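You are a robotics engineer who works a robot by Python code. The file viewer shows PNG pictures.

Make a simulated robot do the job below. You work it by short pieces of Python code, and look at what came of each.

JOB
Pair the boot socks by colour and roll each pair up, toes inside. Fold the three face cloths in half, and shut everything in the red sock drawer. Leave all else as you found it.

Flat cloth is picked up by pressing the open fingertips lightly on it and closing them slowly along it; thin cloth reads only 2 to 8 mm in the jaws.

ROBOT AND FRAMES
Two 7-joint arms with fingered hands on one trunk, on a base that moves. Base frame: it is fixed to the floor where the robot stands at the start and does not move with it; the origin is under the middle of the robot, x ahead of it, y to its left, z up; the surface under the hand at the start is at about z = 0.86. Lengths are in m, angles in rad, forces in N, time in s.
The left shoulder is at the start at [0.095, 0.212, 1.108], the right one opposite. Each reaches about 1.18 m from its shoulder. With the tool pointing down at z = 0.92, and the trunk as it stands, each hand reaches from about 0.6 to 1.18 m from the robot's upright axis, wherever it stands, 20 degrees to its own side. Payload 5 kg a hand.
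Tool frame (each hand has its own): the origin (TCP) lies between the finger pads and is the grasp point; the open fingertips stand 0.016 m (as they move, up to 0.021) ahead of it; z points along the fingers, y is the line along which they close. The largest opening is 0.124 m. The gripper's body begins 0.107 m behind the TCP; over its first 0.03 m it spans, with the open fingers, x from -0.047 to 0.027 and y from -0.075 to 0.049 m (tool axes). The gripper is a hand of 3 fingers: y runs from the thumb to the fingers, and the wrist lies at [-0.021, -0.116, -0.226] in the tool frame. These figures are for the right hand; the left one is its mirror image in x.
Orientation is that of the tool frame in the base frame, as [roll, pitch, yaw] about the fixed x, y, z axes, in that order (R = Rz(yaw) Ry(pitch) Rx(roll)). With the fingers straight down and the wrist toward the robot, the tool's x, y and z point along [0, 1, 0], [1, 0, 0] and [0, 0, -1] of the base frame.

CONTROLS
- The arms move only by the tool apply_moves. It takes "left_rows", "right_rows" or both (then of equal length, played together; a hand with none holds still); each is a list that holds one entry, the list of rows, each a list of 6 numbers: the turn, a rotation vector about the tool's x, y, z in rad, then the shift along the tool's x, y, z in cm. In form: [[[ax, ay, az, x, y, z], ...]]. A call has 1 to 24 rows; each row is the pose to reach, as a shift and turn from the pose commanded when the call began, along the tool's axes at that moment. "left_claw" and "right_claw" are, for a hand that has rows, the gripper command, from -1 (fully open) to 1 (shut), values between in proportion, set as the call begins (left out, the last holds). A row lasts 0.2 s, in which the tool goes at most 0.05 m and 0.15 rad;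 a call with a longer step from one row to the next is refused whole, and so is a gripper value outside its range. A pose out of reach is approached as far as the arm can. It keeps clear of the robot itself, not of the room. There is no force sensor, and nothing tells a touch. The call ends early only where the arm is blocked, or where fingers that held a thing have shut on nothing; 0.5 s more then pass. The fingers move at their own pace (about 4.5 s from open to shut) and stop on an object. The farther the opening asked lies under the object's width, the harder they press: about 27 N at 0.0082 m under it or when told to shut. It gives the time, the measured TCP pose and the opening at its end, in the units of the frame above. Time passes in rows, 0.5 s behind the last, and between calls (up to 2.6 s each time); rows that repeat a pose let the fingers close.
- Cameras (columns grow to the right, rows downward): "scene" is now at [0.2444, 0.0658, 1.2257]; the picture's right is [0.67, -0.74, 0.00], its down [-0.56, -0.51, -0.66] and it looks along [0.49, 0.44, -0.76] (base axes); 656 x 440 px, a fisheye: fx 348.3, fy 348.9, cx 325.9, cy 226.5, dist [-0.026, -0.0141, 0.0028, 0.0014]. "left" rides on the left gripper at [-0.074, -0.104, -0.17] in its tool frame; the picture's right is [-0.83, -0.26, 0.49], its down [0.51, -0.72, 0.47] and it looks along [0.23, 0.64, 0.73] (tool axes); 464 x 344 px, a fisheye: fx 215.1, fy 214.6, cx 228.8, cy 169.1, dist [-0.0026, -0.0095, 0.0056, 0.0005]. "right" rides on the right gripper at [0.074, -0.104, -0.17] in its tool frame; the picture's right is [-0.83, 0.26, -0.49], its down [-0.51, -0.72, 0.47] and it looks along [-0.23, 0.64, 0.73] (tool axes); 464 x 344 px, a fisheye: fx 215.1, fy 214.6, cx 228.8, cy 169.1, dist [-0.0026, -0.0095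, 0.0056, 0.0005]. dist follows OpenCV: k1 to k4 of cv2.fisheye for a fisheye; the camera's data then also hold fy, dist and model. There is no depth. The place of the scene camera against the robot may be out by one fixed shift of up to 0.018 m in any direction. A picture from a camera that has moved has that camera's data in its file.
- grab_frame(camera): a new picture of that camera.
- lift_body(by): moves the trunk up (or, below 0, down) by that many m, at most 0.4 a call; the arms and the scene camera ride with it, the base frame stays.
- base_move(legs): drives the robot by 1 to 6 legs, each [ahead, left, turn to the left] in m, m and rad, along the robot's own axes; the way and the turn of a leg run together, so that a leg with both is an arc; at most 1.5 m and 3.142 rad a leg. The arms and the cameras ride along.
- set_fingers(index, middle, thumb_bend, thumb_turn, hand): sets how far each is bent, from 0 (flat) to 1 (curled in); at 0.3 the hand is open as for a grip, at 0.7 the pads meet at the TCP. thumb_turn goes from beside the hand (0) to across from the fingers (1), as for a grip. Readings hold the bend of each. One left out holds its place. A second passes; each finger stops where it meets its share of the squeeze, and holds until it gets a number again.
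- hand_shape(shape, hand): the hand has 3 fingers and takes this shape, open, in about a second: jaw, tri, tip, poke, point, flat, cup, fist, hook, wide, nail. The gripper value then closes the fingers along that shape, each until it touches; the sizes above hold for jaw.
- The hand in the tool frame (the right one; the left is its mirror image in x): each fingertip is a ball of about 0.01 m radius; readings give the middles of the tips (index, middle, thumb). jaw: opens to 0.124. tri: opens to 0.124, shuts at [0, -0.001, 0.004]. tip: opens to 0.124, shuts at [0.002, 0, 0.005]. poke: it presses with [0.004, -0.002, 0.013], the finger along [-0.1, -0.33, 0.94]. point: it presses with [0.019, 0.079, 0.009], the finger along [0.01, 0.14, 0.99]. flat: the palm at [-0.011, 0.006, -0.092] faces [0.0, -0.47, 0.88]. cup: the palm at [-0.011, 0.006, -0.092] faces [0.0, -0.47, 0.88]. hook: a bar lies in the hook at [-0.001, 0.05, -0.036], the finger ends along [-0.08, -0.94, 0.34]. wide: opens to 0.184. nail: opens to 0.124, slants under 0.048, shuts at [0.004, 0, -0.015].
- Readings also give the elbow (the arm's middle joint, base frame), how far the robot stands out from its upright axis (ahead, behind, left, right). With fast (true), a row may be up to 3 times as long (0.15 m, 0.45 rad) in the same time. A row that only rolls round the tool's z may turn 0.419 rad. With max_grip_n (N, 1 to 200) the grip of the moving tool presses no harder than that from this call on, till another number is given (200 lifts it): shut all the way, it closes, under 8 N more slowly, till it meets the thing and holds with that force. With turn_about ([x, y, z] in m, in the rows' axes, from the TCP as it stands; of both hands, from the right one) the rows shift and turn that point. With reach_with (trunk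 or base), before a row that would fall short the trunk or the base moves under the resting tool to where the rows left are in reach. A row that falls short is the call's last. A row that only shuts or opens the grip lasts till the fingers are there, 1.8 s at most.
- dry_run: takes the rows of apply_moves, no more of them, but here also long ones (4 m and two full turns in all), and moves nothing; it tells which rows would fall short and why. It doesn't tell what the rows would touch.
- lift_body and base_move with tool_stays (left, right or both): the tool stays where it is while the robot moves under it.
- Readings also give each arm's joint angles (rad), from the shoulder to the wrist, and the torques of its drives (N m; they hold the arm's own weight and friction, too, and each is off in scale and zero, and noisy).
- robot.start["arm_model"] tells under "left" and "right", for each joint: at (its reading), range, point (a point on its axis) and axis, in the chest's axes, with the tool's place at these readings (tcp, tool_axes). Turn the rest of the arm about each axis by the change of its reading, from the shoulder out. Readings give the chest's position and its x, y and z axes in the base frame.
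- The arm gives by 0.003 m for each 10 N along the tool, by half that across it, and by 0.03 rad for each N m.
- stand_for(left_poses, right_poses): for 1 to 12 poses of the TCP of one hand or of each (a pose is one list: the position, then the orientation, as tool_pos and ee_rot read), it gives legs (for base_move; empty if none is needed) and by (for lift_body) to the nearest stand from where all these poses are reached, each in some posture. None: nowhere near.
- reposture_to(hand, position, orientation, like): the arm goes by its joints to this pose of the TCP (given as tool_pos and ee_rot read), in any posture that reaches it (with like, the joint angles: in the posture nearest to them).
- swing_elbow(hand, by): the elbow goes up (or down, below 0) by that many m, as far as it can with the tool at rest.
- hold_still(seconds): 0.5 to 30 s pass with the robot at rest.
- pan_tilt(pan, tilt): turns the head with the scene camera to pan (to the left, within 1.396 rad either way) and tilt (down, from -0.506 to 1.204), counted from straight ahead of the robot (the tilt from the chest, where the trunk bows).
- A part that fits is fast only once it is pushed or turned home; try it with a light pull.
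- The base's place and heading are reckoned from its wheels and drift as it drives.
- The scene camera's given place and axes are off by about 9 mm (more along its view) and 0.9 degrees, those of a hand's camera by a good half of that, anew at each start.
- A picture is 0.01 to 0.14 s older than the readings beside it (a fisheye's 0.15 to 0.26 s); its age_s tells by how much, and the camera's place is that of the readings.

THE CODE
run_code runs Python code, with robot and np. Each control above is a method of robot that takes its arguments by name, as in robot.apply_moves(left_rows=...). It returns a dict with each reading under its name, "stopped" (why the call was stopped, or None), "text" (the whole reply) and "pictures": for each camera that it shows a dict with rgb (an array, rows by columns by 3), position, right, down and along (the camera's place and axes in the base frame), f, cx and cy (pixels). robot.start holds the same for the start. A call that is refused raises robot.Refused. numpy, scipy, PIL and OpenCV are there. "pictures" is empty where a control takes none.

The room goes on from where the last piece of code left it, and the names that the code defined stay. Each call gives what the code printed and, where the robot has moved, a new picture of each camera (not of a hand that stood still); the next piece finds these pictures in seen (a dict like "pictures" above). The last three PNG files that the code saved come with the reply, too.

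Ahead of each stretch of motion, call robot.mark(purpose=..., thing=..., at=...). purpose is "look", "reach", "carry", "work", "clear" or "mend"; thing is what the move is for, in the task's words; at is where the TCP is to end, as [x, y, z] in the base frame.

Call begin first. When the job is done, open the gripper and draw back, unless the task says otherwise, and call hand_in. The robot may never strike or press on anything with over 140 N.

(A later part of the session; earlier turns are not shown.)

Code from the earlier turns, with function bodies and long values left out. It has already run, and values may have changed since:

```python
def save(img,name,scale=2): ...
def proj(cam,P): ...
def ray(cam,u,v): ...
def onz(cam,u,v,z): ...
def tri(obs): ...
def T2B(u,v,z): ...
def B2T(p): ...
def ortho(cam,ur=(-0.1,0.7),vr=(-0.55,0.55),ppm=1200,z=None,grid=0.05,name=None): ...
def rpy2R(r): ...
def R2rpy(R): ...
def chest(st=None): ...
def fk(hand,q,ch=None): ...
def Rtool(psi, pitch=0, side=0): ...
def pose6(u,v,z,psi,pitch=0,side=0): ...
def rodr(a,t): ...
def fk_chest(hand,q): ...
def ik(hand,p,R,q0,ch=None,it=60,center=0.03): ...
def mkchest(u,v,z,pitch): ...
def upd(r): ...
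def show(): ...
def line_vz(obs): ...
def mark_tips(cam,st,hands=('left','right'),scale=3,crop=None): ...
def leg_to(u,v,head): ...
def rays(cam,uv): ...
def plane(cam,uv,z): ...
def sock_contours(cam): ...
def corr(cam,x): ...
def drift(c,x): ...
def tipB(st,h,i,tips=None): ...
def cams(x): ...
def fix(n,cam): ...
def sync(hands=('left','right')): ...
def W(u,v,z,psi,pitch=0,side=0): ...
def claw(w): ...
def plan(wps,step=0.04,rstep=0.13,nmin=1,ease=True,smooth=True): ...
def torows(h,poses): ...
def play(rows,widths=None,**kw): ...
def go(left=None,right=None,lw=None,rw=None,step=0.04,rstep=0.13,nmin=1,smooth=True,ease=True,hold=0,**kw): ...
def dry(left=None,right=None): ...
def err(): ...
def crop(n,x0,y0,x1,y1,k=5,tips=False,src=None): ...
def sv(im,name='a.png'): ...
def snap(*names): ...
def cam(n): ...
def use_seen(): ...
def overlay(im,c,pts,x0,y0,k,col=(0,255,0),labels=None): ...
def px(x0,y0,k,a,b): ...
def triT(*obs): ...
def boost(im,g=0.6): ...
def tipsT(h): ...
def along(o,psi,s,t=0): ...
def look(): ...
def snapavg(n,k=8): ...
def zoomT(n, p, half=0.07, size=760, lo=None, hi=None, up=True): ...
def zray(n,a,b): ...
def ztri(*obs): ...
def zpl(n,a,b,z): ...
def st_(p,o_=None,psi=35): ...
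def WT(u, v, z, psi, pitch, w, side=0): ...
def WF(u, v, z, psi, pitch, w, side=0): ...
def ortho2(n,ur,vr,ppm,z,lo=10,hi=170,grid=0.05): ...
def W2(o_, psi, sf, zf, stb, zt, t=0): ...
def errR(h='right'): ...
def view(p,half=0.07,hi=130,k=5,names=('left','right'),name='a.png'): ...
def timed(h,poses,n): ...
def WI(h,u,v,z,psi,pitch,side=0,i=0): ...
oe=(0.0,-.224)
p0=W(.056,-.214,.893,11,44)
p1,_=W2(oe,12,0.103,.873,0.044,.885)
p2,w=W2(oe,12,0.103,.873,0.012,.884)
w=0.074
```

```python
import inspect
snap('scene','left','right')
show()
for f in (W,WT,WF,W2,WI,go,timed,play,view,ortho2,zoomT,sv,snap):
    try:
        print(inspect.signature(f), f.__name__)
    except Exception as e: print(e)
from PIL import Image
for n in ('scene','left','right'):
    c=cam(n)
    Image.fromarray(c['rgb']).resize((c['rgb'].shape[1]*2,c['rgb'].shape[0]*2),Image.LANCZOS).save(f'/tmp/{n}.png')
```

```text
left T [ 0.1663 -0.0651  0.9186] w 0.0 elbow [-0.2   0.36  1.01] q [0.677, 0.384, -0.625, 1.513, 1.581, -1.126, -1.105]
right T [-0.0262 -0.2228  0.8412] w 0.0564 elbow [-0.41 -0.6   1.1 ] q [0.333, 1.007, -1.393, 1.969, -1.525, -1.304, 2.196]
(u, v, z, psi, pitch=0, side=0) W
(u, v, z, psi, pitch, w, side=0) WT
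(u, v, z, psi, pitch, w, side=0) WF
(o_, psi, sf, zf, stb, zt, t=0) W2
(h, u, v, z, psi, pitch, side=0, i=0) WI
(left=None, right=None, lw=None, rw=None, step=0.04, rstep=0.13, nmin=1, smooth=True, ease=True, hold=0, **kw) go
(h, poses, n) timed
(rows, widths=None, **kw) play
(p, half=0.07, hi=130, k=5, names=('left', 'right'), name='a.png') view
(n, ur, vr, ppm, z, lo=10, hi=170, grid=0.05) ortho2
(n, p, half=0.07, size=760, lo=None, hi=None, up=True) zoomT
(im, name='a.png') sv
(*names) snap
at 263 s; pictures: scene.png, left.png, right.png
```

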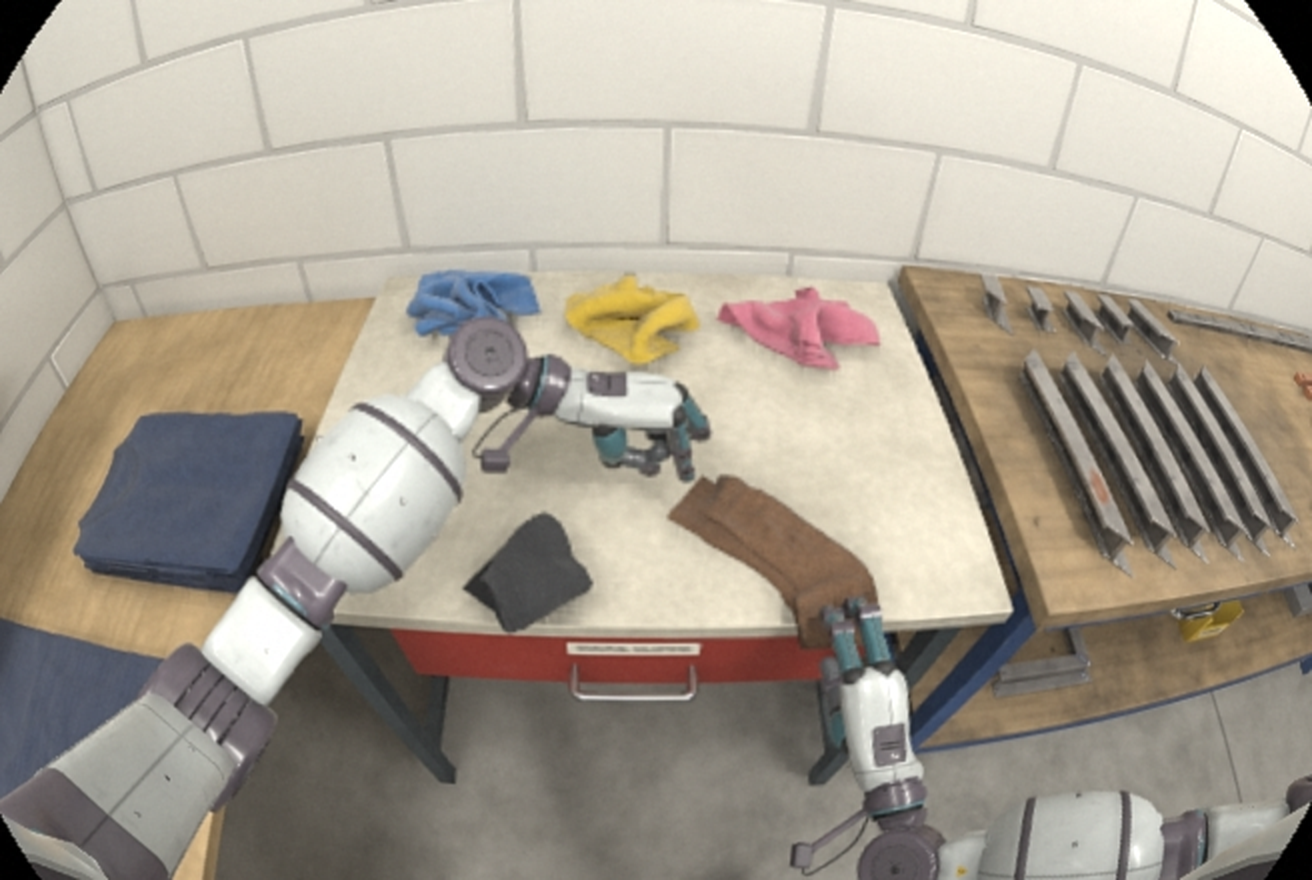

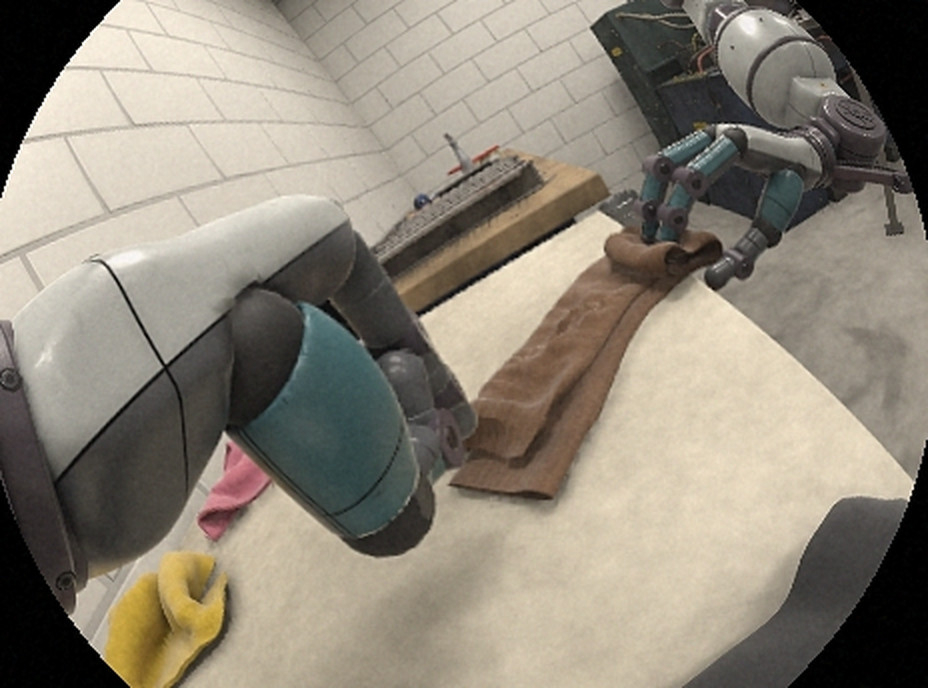

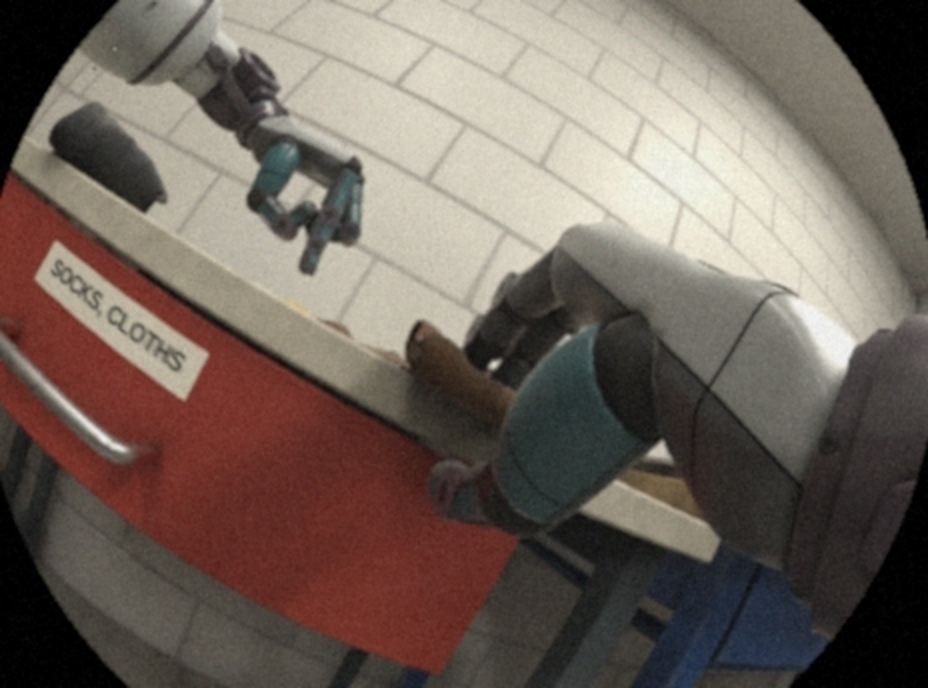

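```python
oe=(0.0,-0.223); ps=5
pB,_=W2(oe,ps,0.001,.876,-0.018,.835);pC,_=W2(oe,ps,-0.001,.880,-0.015,.853);pD=WT(-.014,-0.224,.863,ps,-63,0)
robot.mark(purpose='work',thing='brown socks',at=list(T2B(-0.008,-0.224,0.87)))
r=play({'right':timed('right',[pB,pC,pD,pD],[6,3,3,2])},{'right':0})
show(); print(tipsT('right'))
snap('scene','left','right')
view([0.0,-0.22,0.87],half=0.08,hi=200)
sv(ortho2('scene',(-0.1,0.25),(-0.35,0.2),1800,0.87,10,220),'b.png')
```

```text
left T [ 0.1669 -0.0655  0.9188] w 0.0 elbow [-0.2   0.36  1.01] q [0.679, 0.384, -0.623, 1.515, 1.581, -1.126, -1.103]
right T [-0.012  -0.2243  0.8741] w 0.0449 elbow [-0.41 -0.61  1.11] q [0.349, 1.04, -1.365, 2.035, -1.491, -1.276, 2.162]
[array([ 0.0116, -0.2133,  0.9113]), array([ 0.0133, -0.2373,  0.9103]), array([-0.0178, -0.2242,  0.8556])]
at 271 s; pictures: scene, right, a.png, b.png
```

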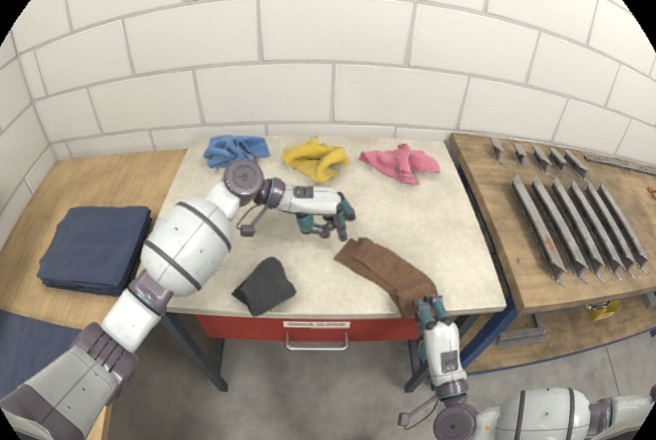

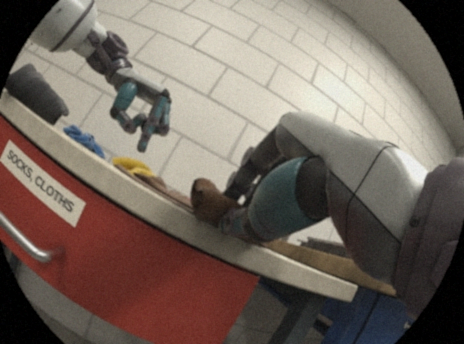

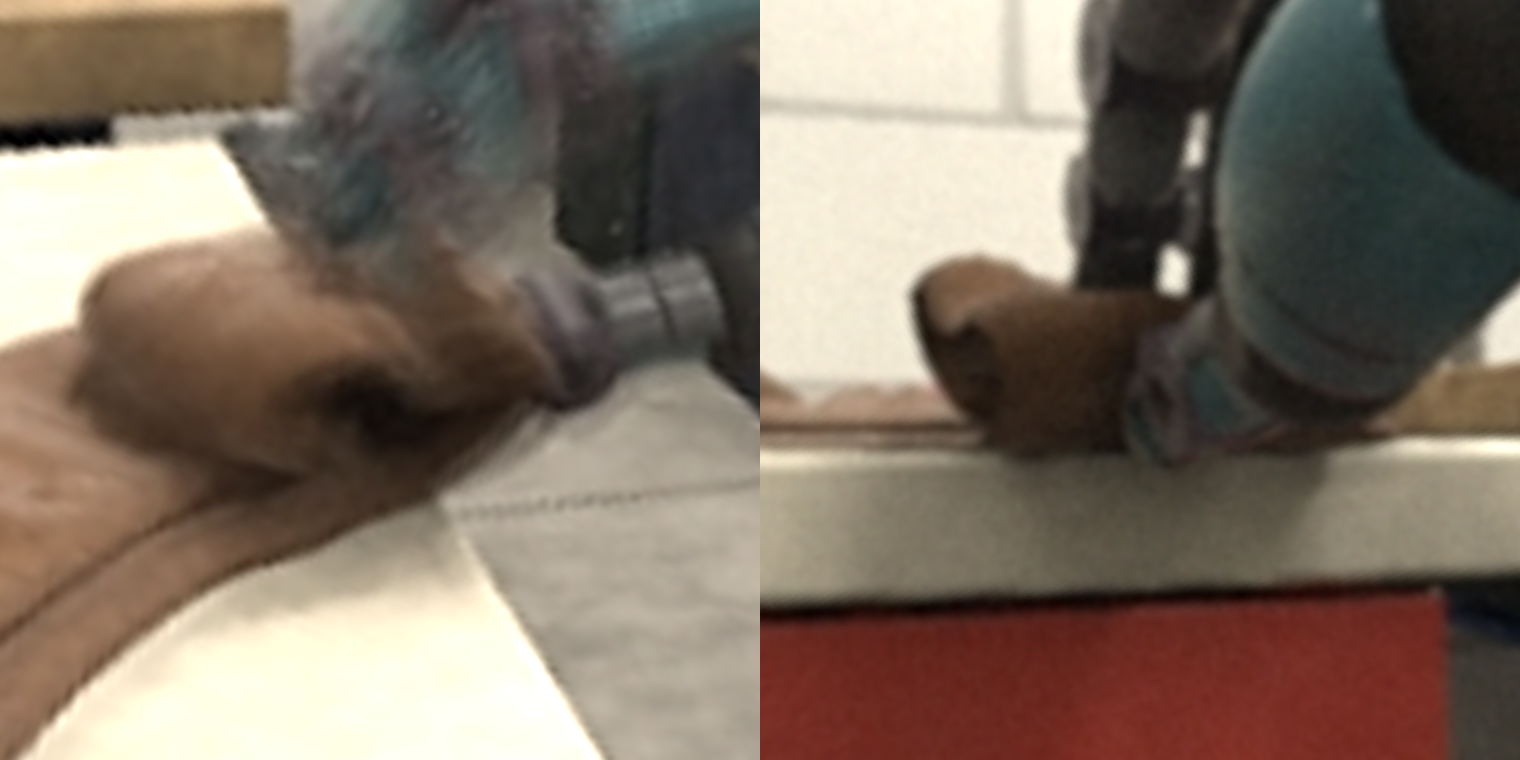

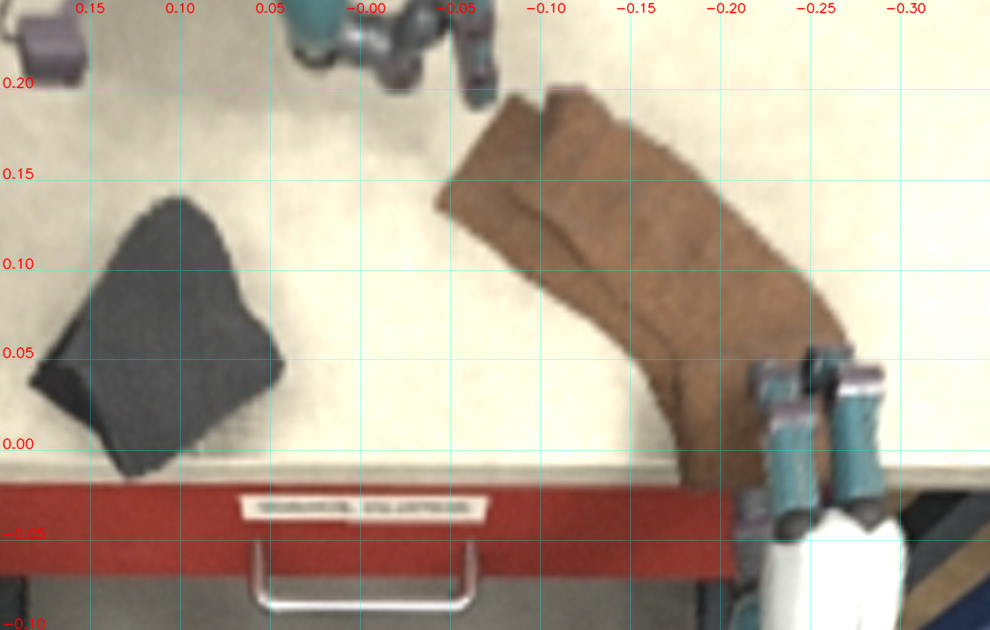

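```python
print(r['text'][:1500])
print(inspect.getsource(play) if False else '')
snap('scene','left','right')
show(); print(tipsT('right'))
view([0.0,-0.22,0.87],half=0.08,hi=200)
```

```text
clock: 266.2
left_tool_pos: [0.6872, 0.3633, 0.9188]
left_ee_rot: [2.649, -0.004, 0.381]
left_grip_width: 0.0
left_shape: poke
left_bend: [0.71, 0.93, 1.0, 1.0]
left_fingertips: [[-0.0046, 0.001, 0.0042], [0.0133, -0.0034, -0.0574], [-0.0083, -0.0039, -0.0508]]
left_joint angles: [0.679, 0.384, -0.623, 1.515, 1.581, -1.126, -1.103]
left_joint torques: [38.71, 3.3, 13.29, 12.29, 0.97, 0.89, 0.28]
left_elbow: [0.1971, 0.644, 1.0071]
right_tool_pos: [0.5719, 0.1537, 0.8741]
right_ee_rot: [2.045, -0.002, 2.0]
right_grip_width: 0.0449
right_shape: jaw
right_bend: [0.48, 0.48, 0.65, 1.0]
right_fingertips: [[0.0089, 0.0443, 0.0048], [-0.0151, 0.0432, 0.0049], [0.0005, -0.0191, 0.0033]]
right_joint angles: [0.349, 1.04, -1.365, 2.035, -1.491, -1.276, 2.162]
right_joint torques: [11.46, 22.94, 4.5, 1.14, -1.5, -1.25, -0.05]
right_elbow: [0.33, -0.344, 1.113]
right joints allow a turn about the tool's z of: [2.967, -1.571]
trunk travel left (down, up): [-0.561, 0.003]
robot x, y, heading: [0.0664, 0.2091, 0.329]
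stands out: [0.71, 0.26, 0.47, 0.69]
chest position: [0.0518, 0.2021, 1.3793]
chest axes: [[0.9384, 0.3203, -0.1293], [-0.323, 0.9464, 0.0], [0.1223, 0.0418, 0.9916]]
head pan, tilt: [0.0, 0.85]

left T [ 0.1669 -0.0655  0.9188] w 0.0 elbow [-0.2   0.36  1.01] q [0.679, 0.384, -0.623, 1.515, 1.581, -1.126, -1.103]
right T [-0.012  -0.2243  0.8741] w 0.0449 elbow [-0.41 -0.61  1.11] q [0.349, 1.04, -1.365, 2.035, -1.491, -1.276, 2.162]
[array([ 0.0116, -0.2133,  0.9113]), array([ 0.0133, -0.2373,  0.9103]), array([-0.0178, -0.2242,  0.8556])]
at 271 s; pictures: a.png
```

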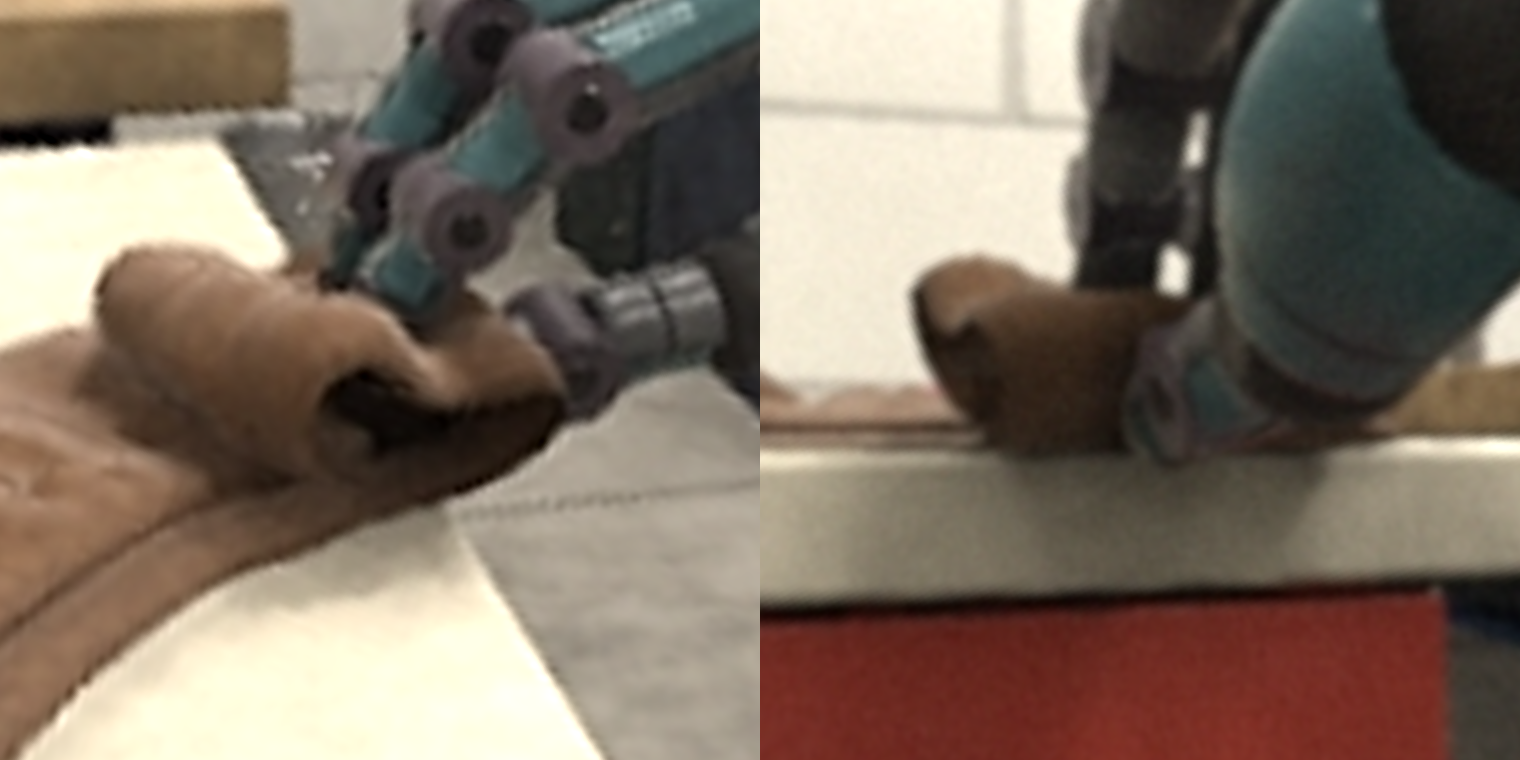

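```python
g=robot.grab_frame(camera='right')
print([k for k in g.keys()]); print(g['text'][:1200])
```

```text
['stopped', 'text', 'taken', 'pictures']
taken
at 271 s; pictures: none, as the robot has not moved
```

```python
robot.mark(purpose='work',thing='brown socks',at=list(T2B(0.025,-0.218,0.92)))
L=[W(0.172,-0.03,0.93,-90,-28),W(0.18,0.01,0.94,-93,-28),W(0.19,0.05,0.95,-96,-28)]
R_=[W(-.008,-0.224,.90,7,-40),W(.003,-0.223,.917,14,-5),W(.027,-0.216,.92,28,25)]
print(dry(left=L,right=R_))
r=go(left=L,right=R_,step=0.02,rstep=0.14)
show(); print(tipsT('right'))
snap('scene','left','right')
view([0.04,-0.21,0.885],half=0.08,hi=200)
sv(ortho2('scene',(-0.1,0.25),(-0.35,0.2),1800,0.87,10,220),'b.png')
```

```text
every row is in reach
left fingertips at the last pose, as now bent (base frame): [[0.667, 0.476, 0.947], [0.676, 0.512, 0.999], [0.657, 0.504, 0.993]]
right fingertips at the last pose, as now bent (base frame): [[0.61, 0.192, 0.908], [0.625, 0.171, 0.909], [0.599, 0.167, 0.919]]
{'stopped': None, 'text': 'every row is in reach\nleft fingertips at the last pose, as now bent (base frame): [[0.667, 0.476, 0.947], [0.676, 0.512, 0.999], [0.657, 0.504, 0.993]]\nright fingertips at the last pose, as now bent (base frame): [[0.61, 0.192, 0.908], [0.625, 0.171, 0.909], [0.599, 0.167, 0.919]]', 'every row is in reach': '', 'left fingertips at the last pose, as now bent (base frame)': [[0.667, 0.476, 0.947], [0.676, 0.512, 0.999], [0.657, 0.504, 0.993]], 'right fingertips at the last pose, as now bent (base frame)': [[0.61, 0.192, 0.908], [0.625, 0.171, 0.909], [0.599, 0.167, 0.919]], 'pictures': {}}
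left T [0.1908 0.0496 0.9503] w 0.0 elbow [-0.18  0.41  1.05] q [0.761, 0.483, -0.557, 1.398, 1.773, -1.365, -1.278]
right T [ 0.0277 -0.216   0.9199] w 0.0003 elbow [-0.22 -0.6   1.23] q [1.161, 0.99, -1.382, 2.054, 1.075, -1.293, 0.574]
[array([ 0.0348, -0.203 ,  0.9093]), array([ 0.0422, -0.2271,  0.9107]), array([ 0.0207, -0.2185,  0.9189])]
at 274 s; pictures: scene, right, left, a.png, b.png
```

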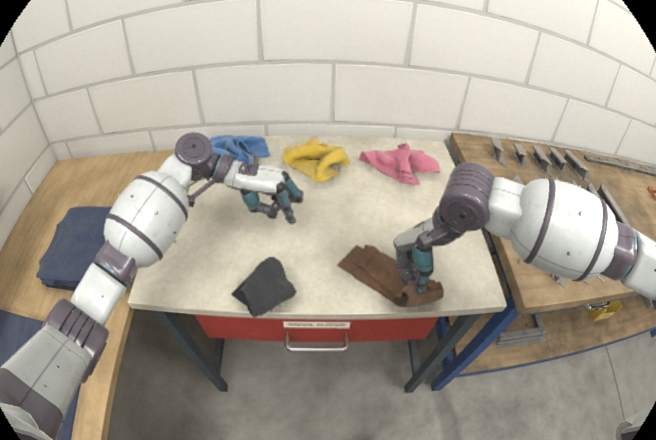

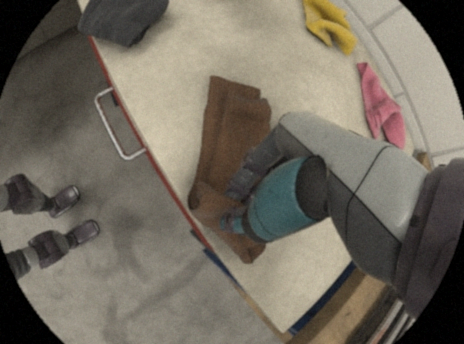

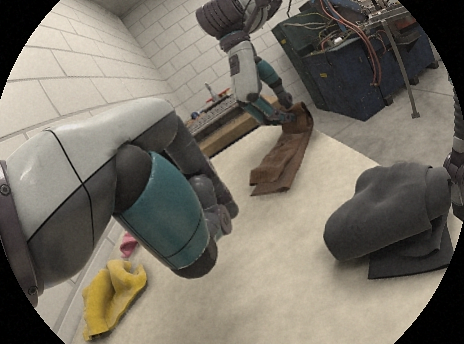

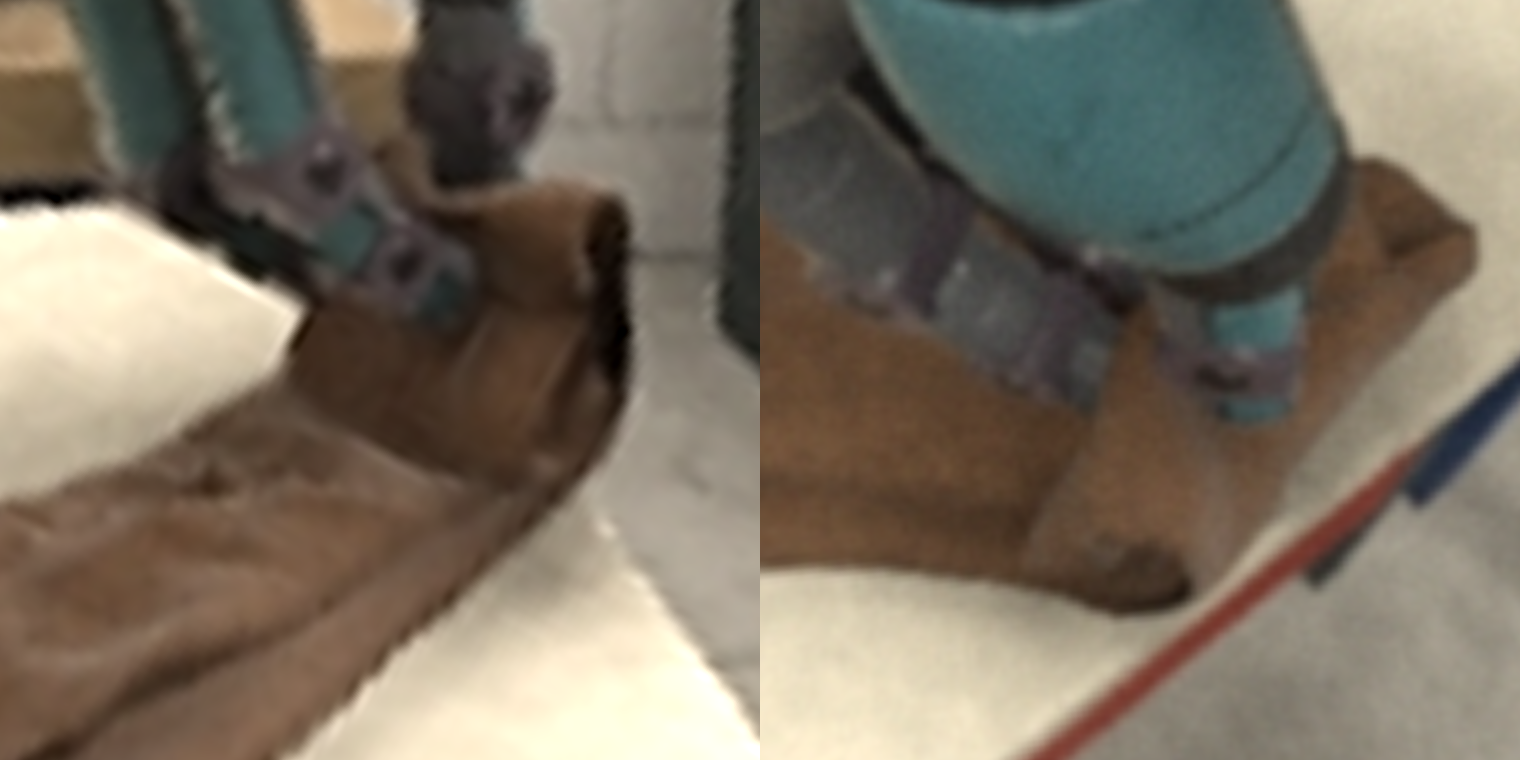

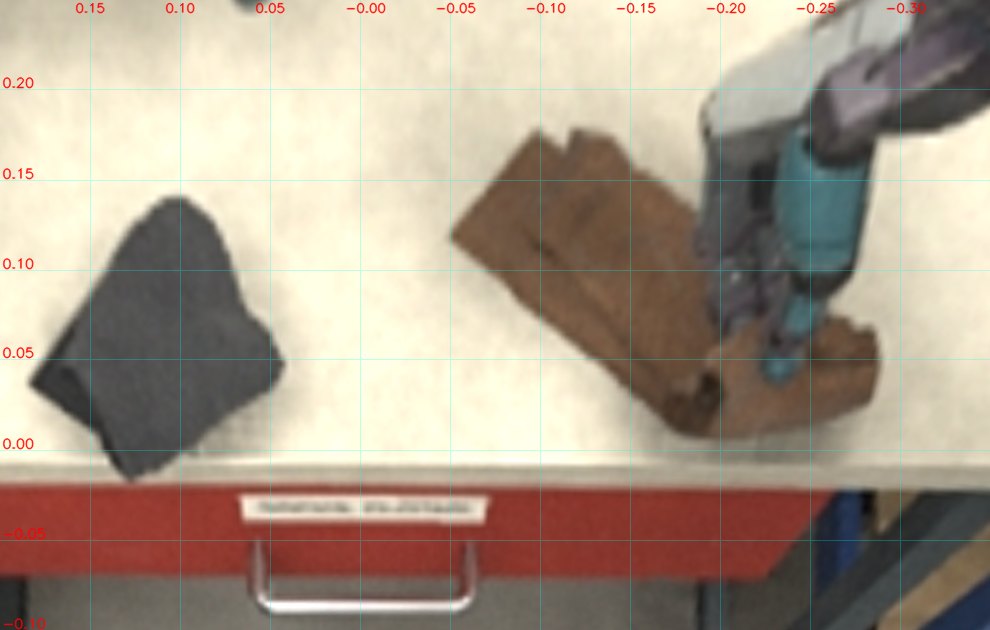

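```python
robot.mark(purpose='work',thing='brown socks',at=list(T2B(0.056,-0.19,0.902)))
R_=[W(.043,-0.205,.913,40,40),W(.056,-0.19,.902,48,48)]
r=go(right=R_,step=0.013,rstep=0.14)
show(); print(tipsT('right'))
snap('scene','left','right')
view([0.05,-0.2,0.885],half=0.08,hi=200)
sv(ortho2('scene',(-0.1,0.25),(-0.35,0.2),1800,0.87,10,220),'b.png')
```

```text
left T [0.1906 0.0492 0.9506] w 0.0 elbow [-0.18  0.41  1.05] q [0.763, 0.482, -0.56, 1.389, 1.777, -1.374, -1.285]
right T [ 0.0565 -0.1901  0.9015] w 0.0003 elbow [-0.11 -0.5   1.22] q [1.274, 0.686, -1.508, 1.728, 1.255, -1.609, 0.206]
[array([ 0.0554, -0.1792,  0.8869]), array([ 0.0713, -0.1971,  0.8909]), array([ 0.051 , -0.1947,  0.9035])]
at 276 s; pictures: scene, right, a.png, b.png
```

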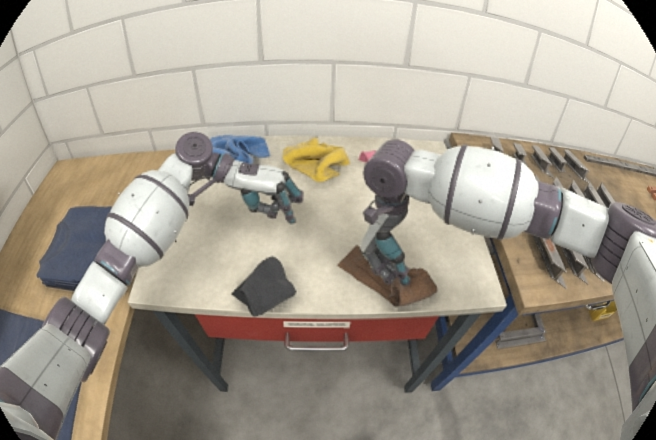

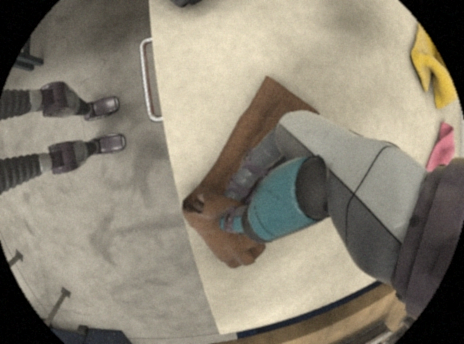

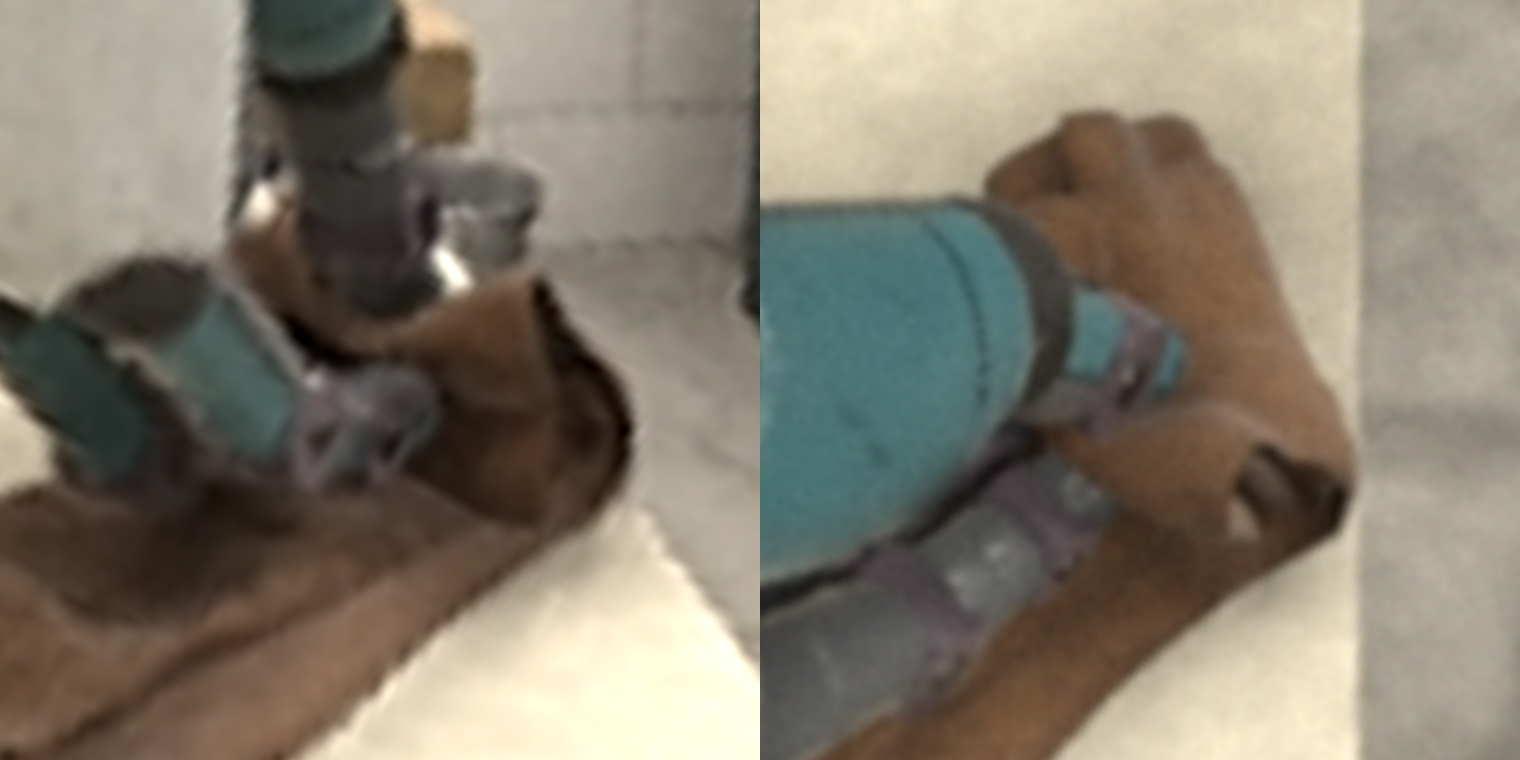

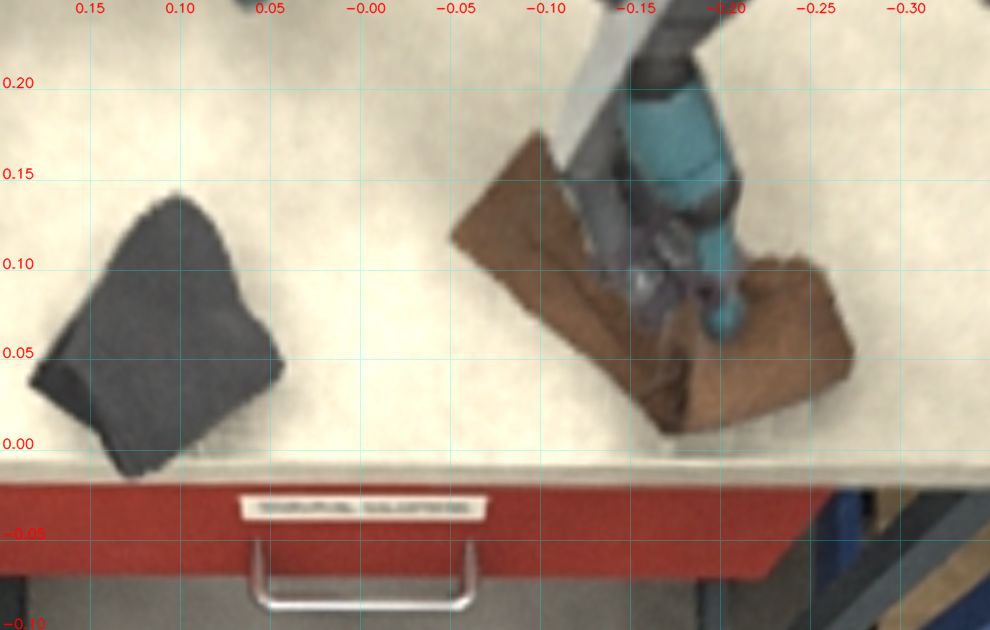

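```python
o=(0.051,-0.195); ps=48
robot.mark(purpose='work',thing='brown socks',at=list(T2B(0.08,-0.16,0.89)))
r=go(right=[W(.0645,-0.181,.898,48,48)],step=0.006,rstep=0.14)
p1,w1=W2(o,ps,0.045,.883,0.016,.897)
p2,w2=W2(o,ps,0.076,.883,0.019,.892)
print(w1,w2)
r=play({'right':timed('right',[p1,p2,p2],[4,5,1])},{'right':w2})
show(); print(tipsT('right'))
snap('scene','left','right')
view([0.06,-0.19,0.885],half=0.08,hi=200)
sv(ortho2('scene',(-0.1,0.25),(-0.35,0.2),1800,0.87,10,220),'b.png')
```

```text
0.01220248437620924 0.037706152185014025
left T [0.1902 0.0493 0.9507] w 0.0 elbow [-0.18  0.41  1.05] q [0.764, 0.482, -0.559, 1.391, 1.777, -1.372, -1.285]
right T [ 0.084  -0.1598  0.8927] w 0.0401 elbow [-0.21 -0.58  1.21] q [1.098, 0.934, -1.367, 1.967, 1.033, -0.967, 0.213]
[array([ 0.0966, -0.1331,  0.8835]), array([ 0.1143, -0.1498,  0.8836]), array([ 0.0646, -0.1829,  0.8945])]
at 279 s; pictures: scene, right, a.png, b.png
```

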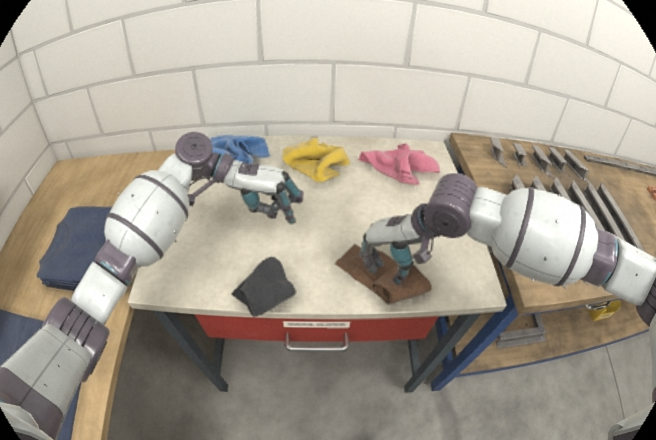

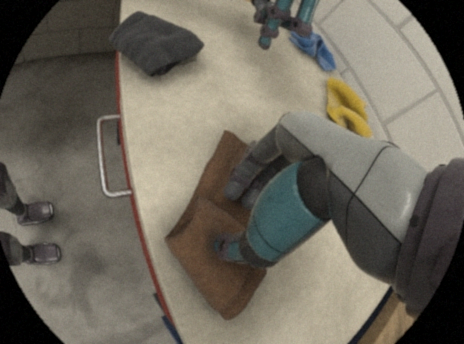

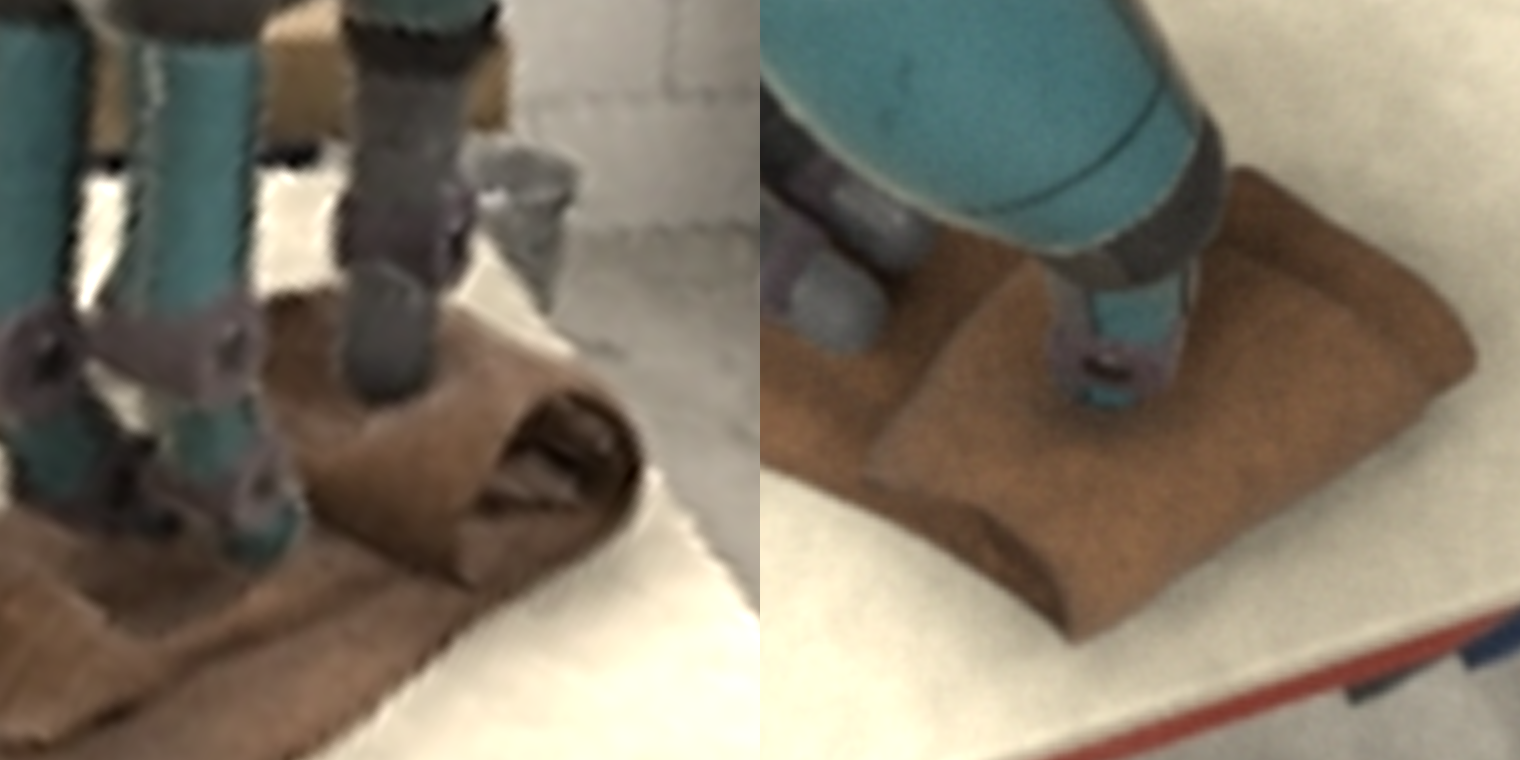

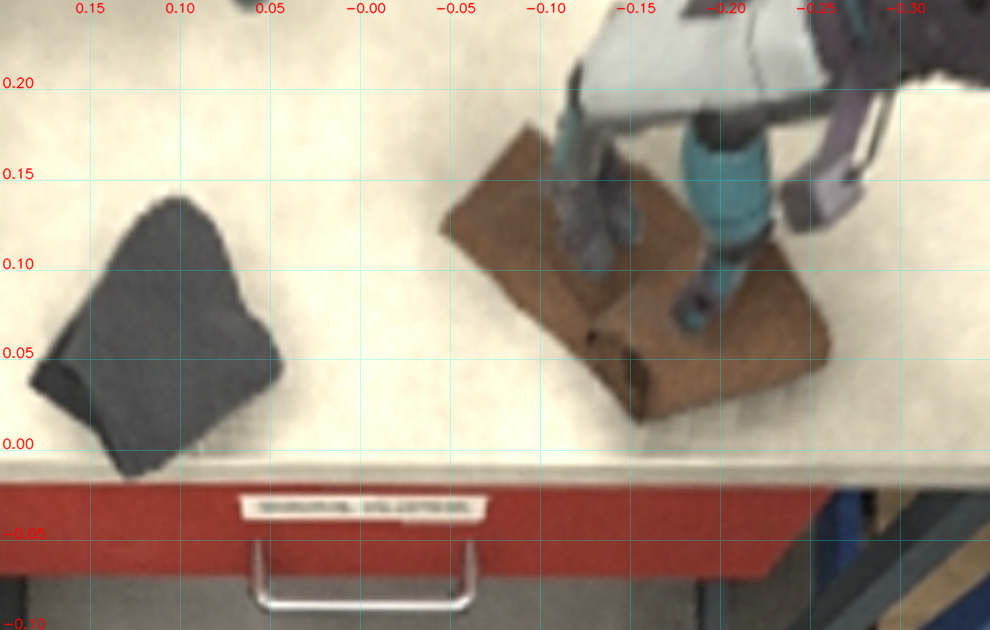

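```python
robot.mark(purpose='reach',thing='brown socks',at=list(T2B(0.028,-0.205,0.91)))
R_=[W(0.082,-0.161,0.925,46,6),WF(0.072,-0.19,0.925,20,-10,0.075)]
r=go(right=R_,rw=0.075,step=0.02,rstep=0.12)
show(); print(tipsT('right'))
snap('scene','left','right')
view([0.06,-0.19,0.885],half=0.08,hi=200)
sv(ortho2('scene',(-0.1,0.25),(-0.35,0.2),1800,0.88,10,220),'b.png')
```

```text
left T [0.1907 0.0498 0.9504] w 0.0 elbow [-0.18  0.41  1.05] q [0.764, 0.483, -0.559, 1.393, 1.777, -1.374, -1.283]
right T [ 0.0279 -0.2064  0.9221] w 0.0734 elbow [-0.34 -0.65  1.21] q [0.764, 1.178, -1.199, 2.299, 0.286, -0.885, 1.047]
[array([ 0.0689, -0.1824,  0.9261]), array([ 0.0778, -0.2055,  0.9258]), array([-0.0161, -0.2219,  0.9099])]
at 281 s; pictures: scene, right, a.png, b.png
```

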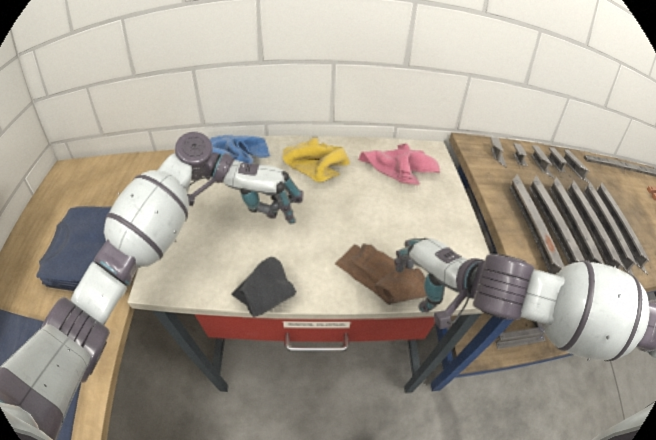

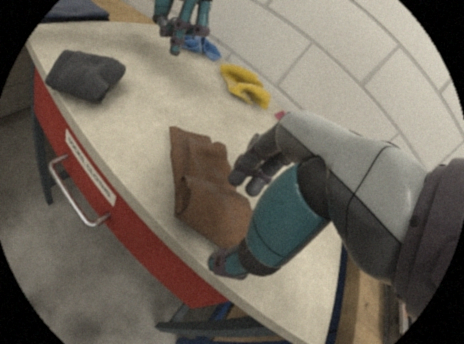

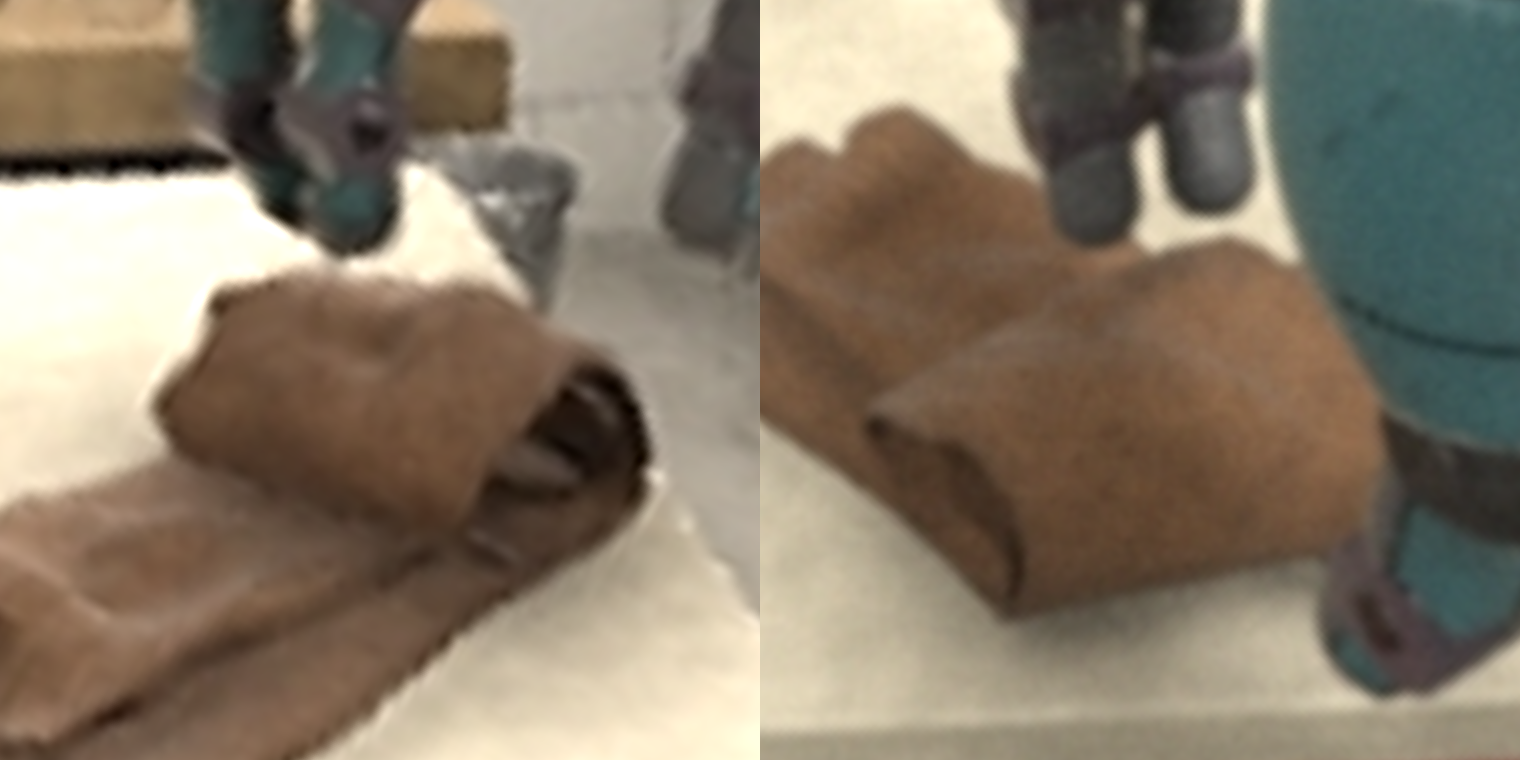

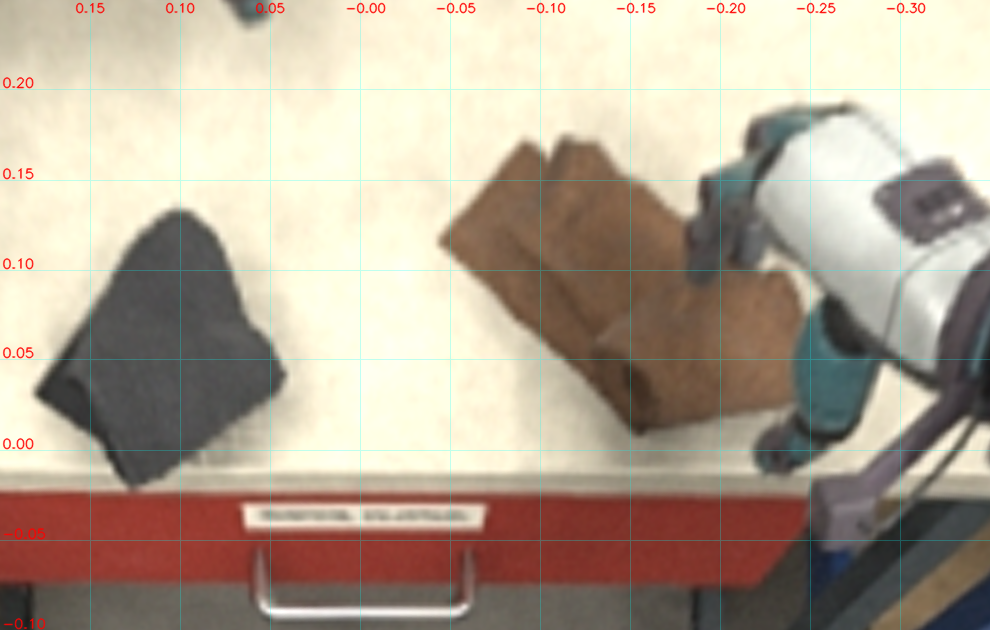

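```python
robot.mark(purpose='work',thing='brown socks',at=list(T2B(-0.02,-0.212,0.845)))
A=WF(0.061,-0.194,0.905,16,-11,0.075); B=WF(0.061,-0.194,0.877,16,-12,0.075)
r=go(right=[A,B],step=0.01,rstep=0.12)
C=WF(0.032,-0.2,0.877,13,-38,0.067); D=WF(0.002,-0.205,0.877,10,-62,0.06)
r=play({'right':timed('right',[C,D],[5,5])},{'right':0.06})
show(); print(tipsT('right'))
snap('scene','left','right')
view([0.01,-0.2,0.875],half=0.08,hi=200)
sv(ortho2('scene',(-0.1,0.25),(-0.35,0.2),1800,0.875,10,220),'b.png')
```

```text
left T [0.1906 0.05   0.9506] w 0.0 elbow [-0.18  0.41  1.05] q [0.764, 0.482, -0.559, 1.391, 1.777, -1.374, -1.285]
right T [-0.0204 -0.2093  0.8465] w 0.0605 elbow [-0.46 -0.6   1.08] q [0.11, 0.977, -1.082, 1.972, -1.655, -1.073, 2.243]
[array([ 1.000e-04, -1.964e-01,  8.803e-01]), array([ 0.0049, -0.2207,  0.8798]), array([-0.0356, -0.2128,  0.8081])]
at 286 s; pictures: scene, right, a.png, b.png
```

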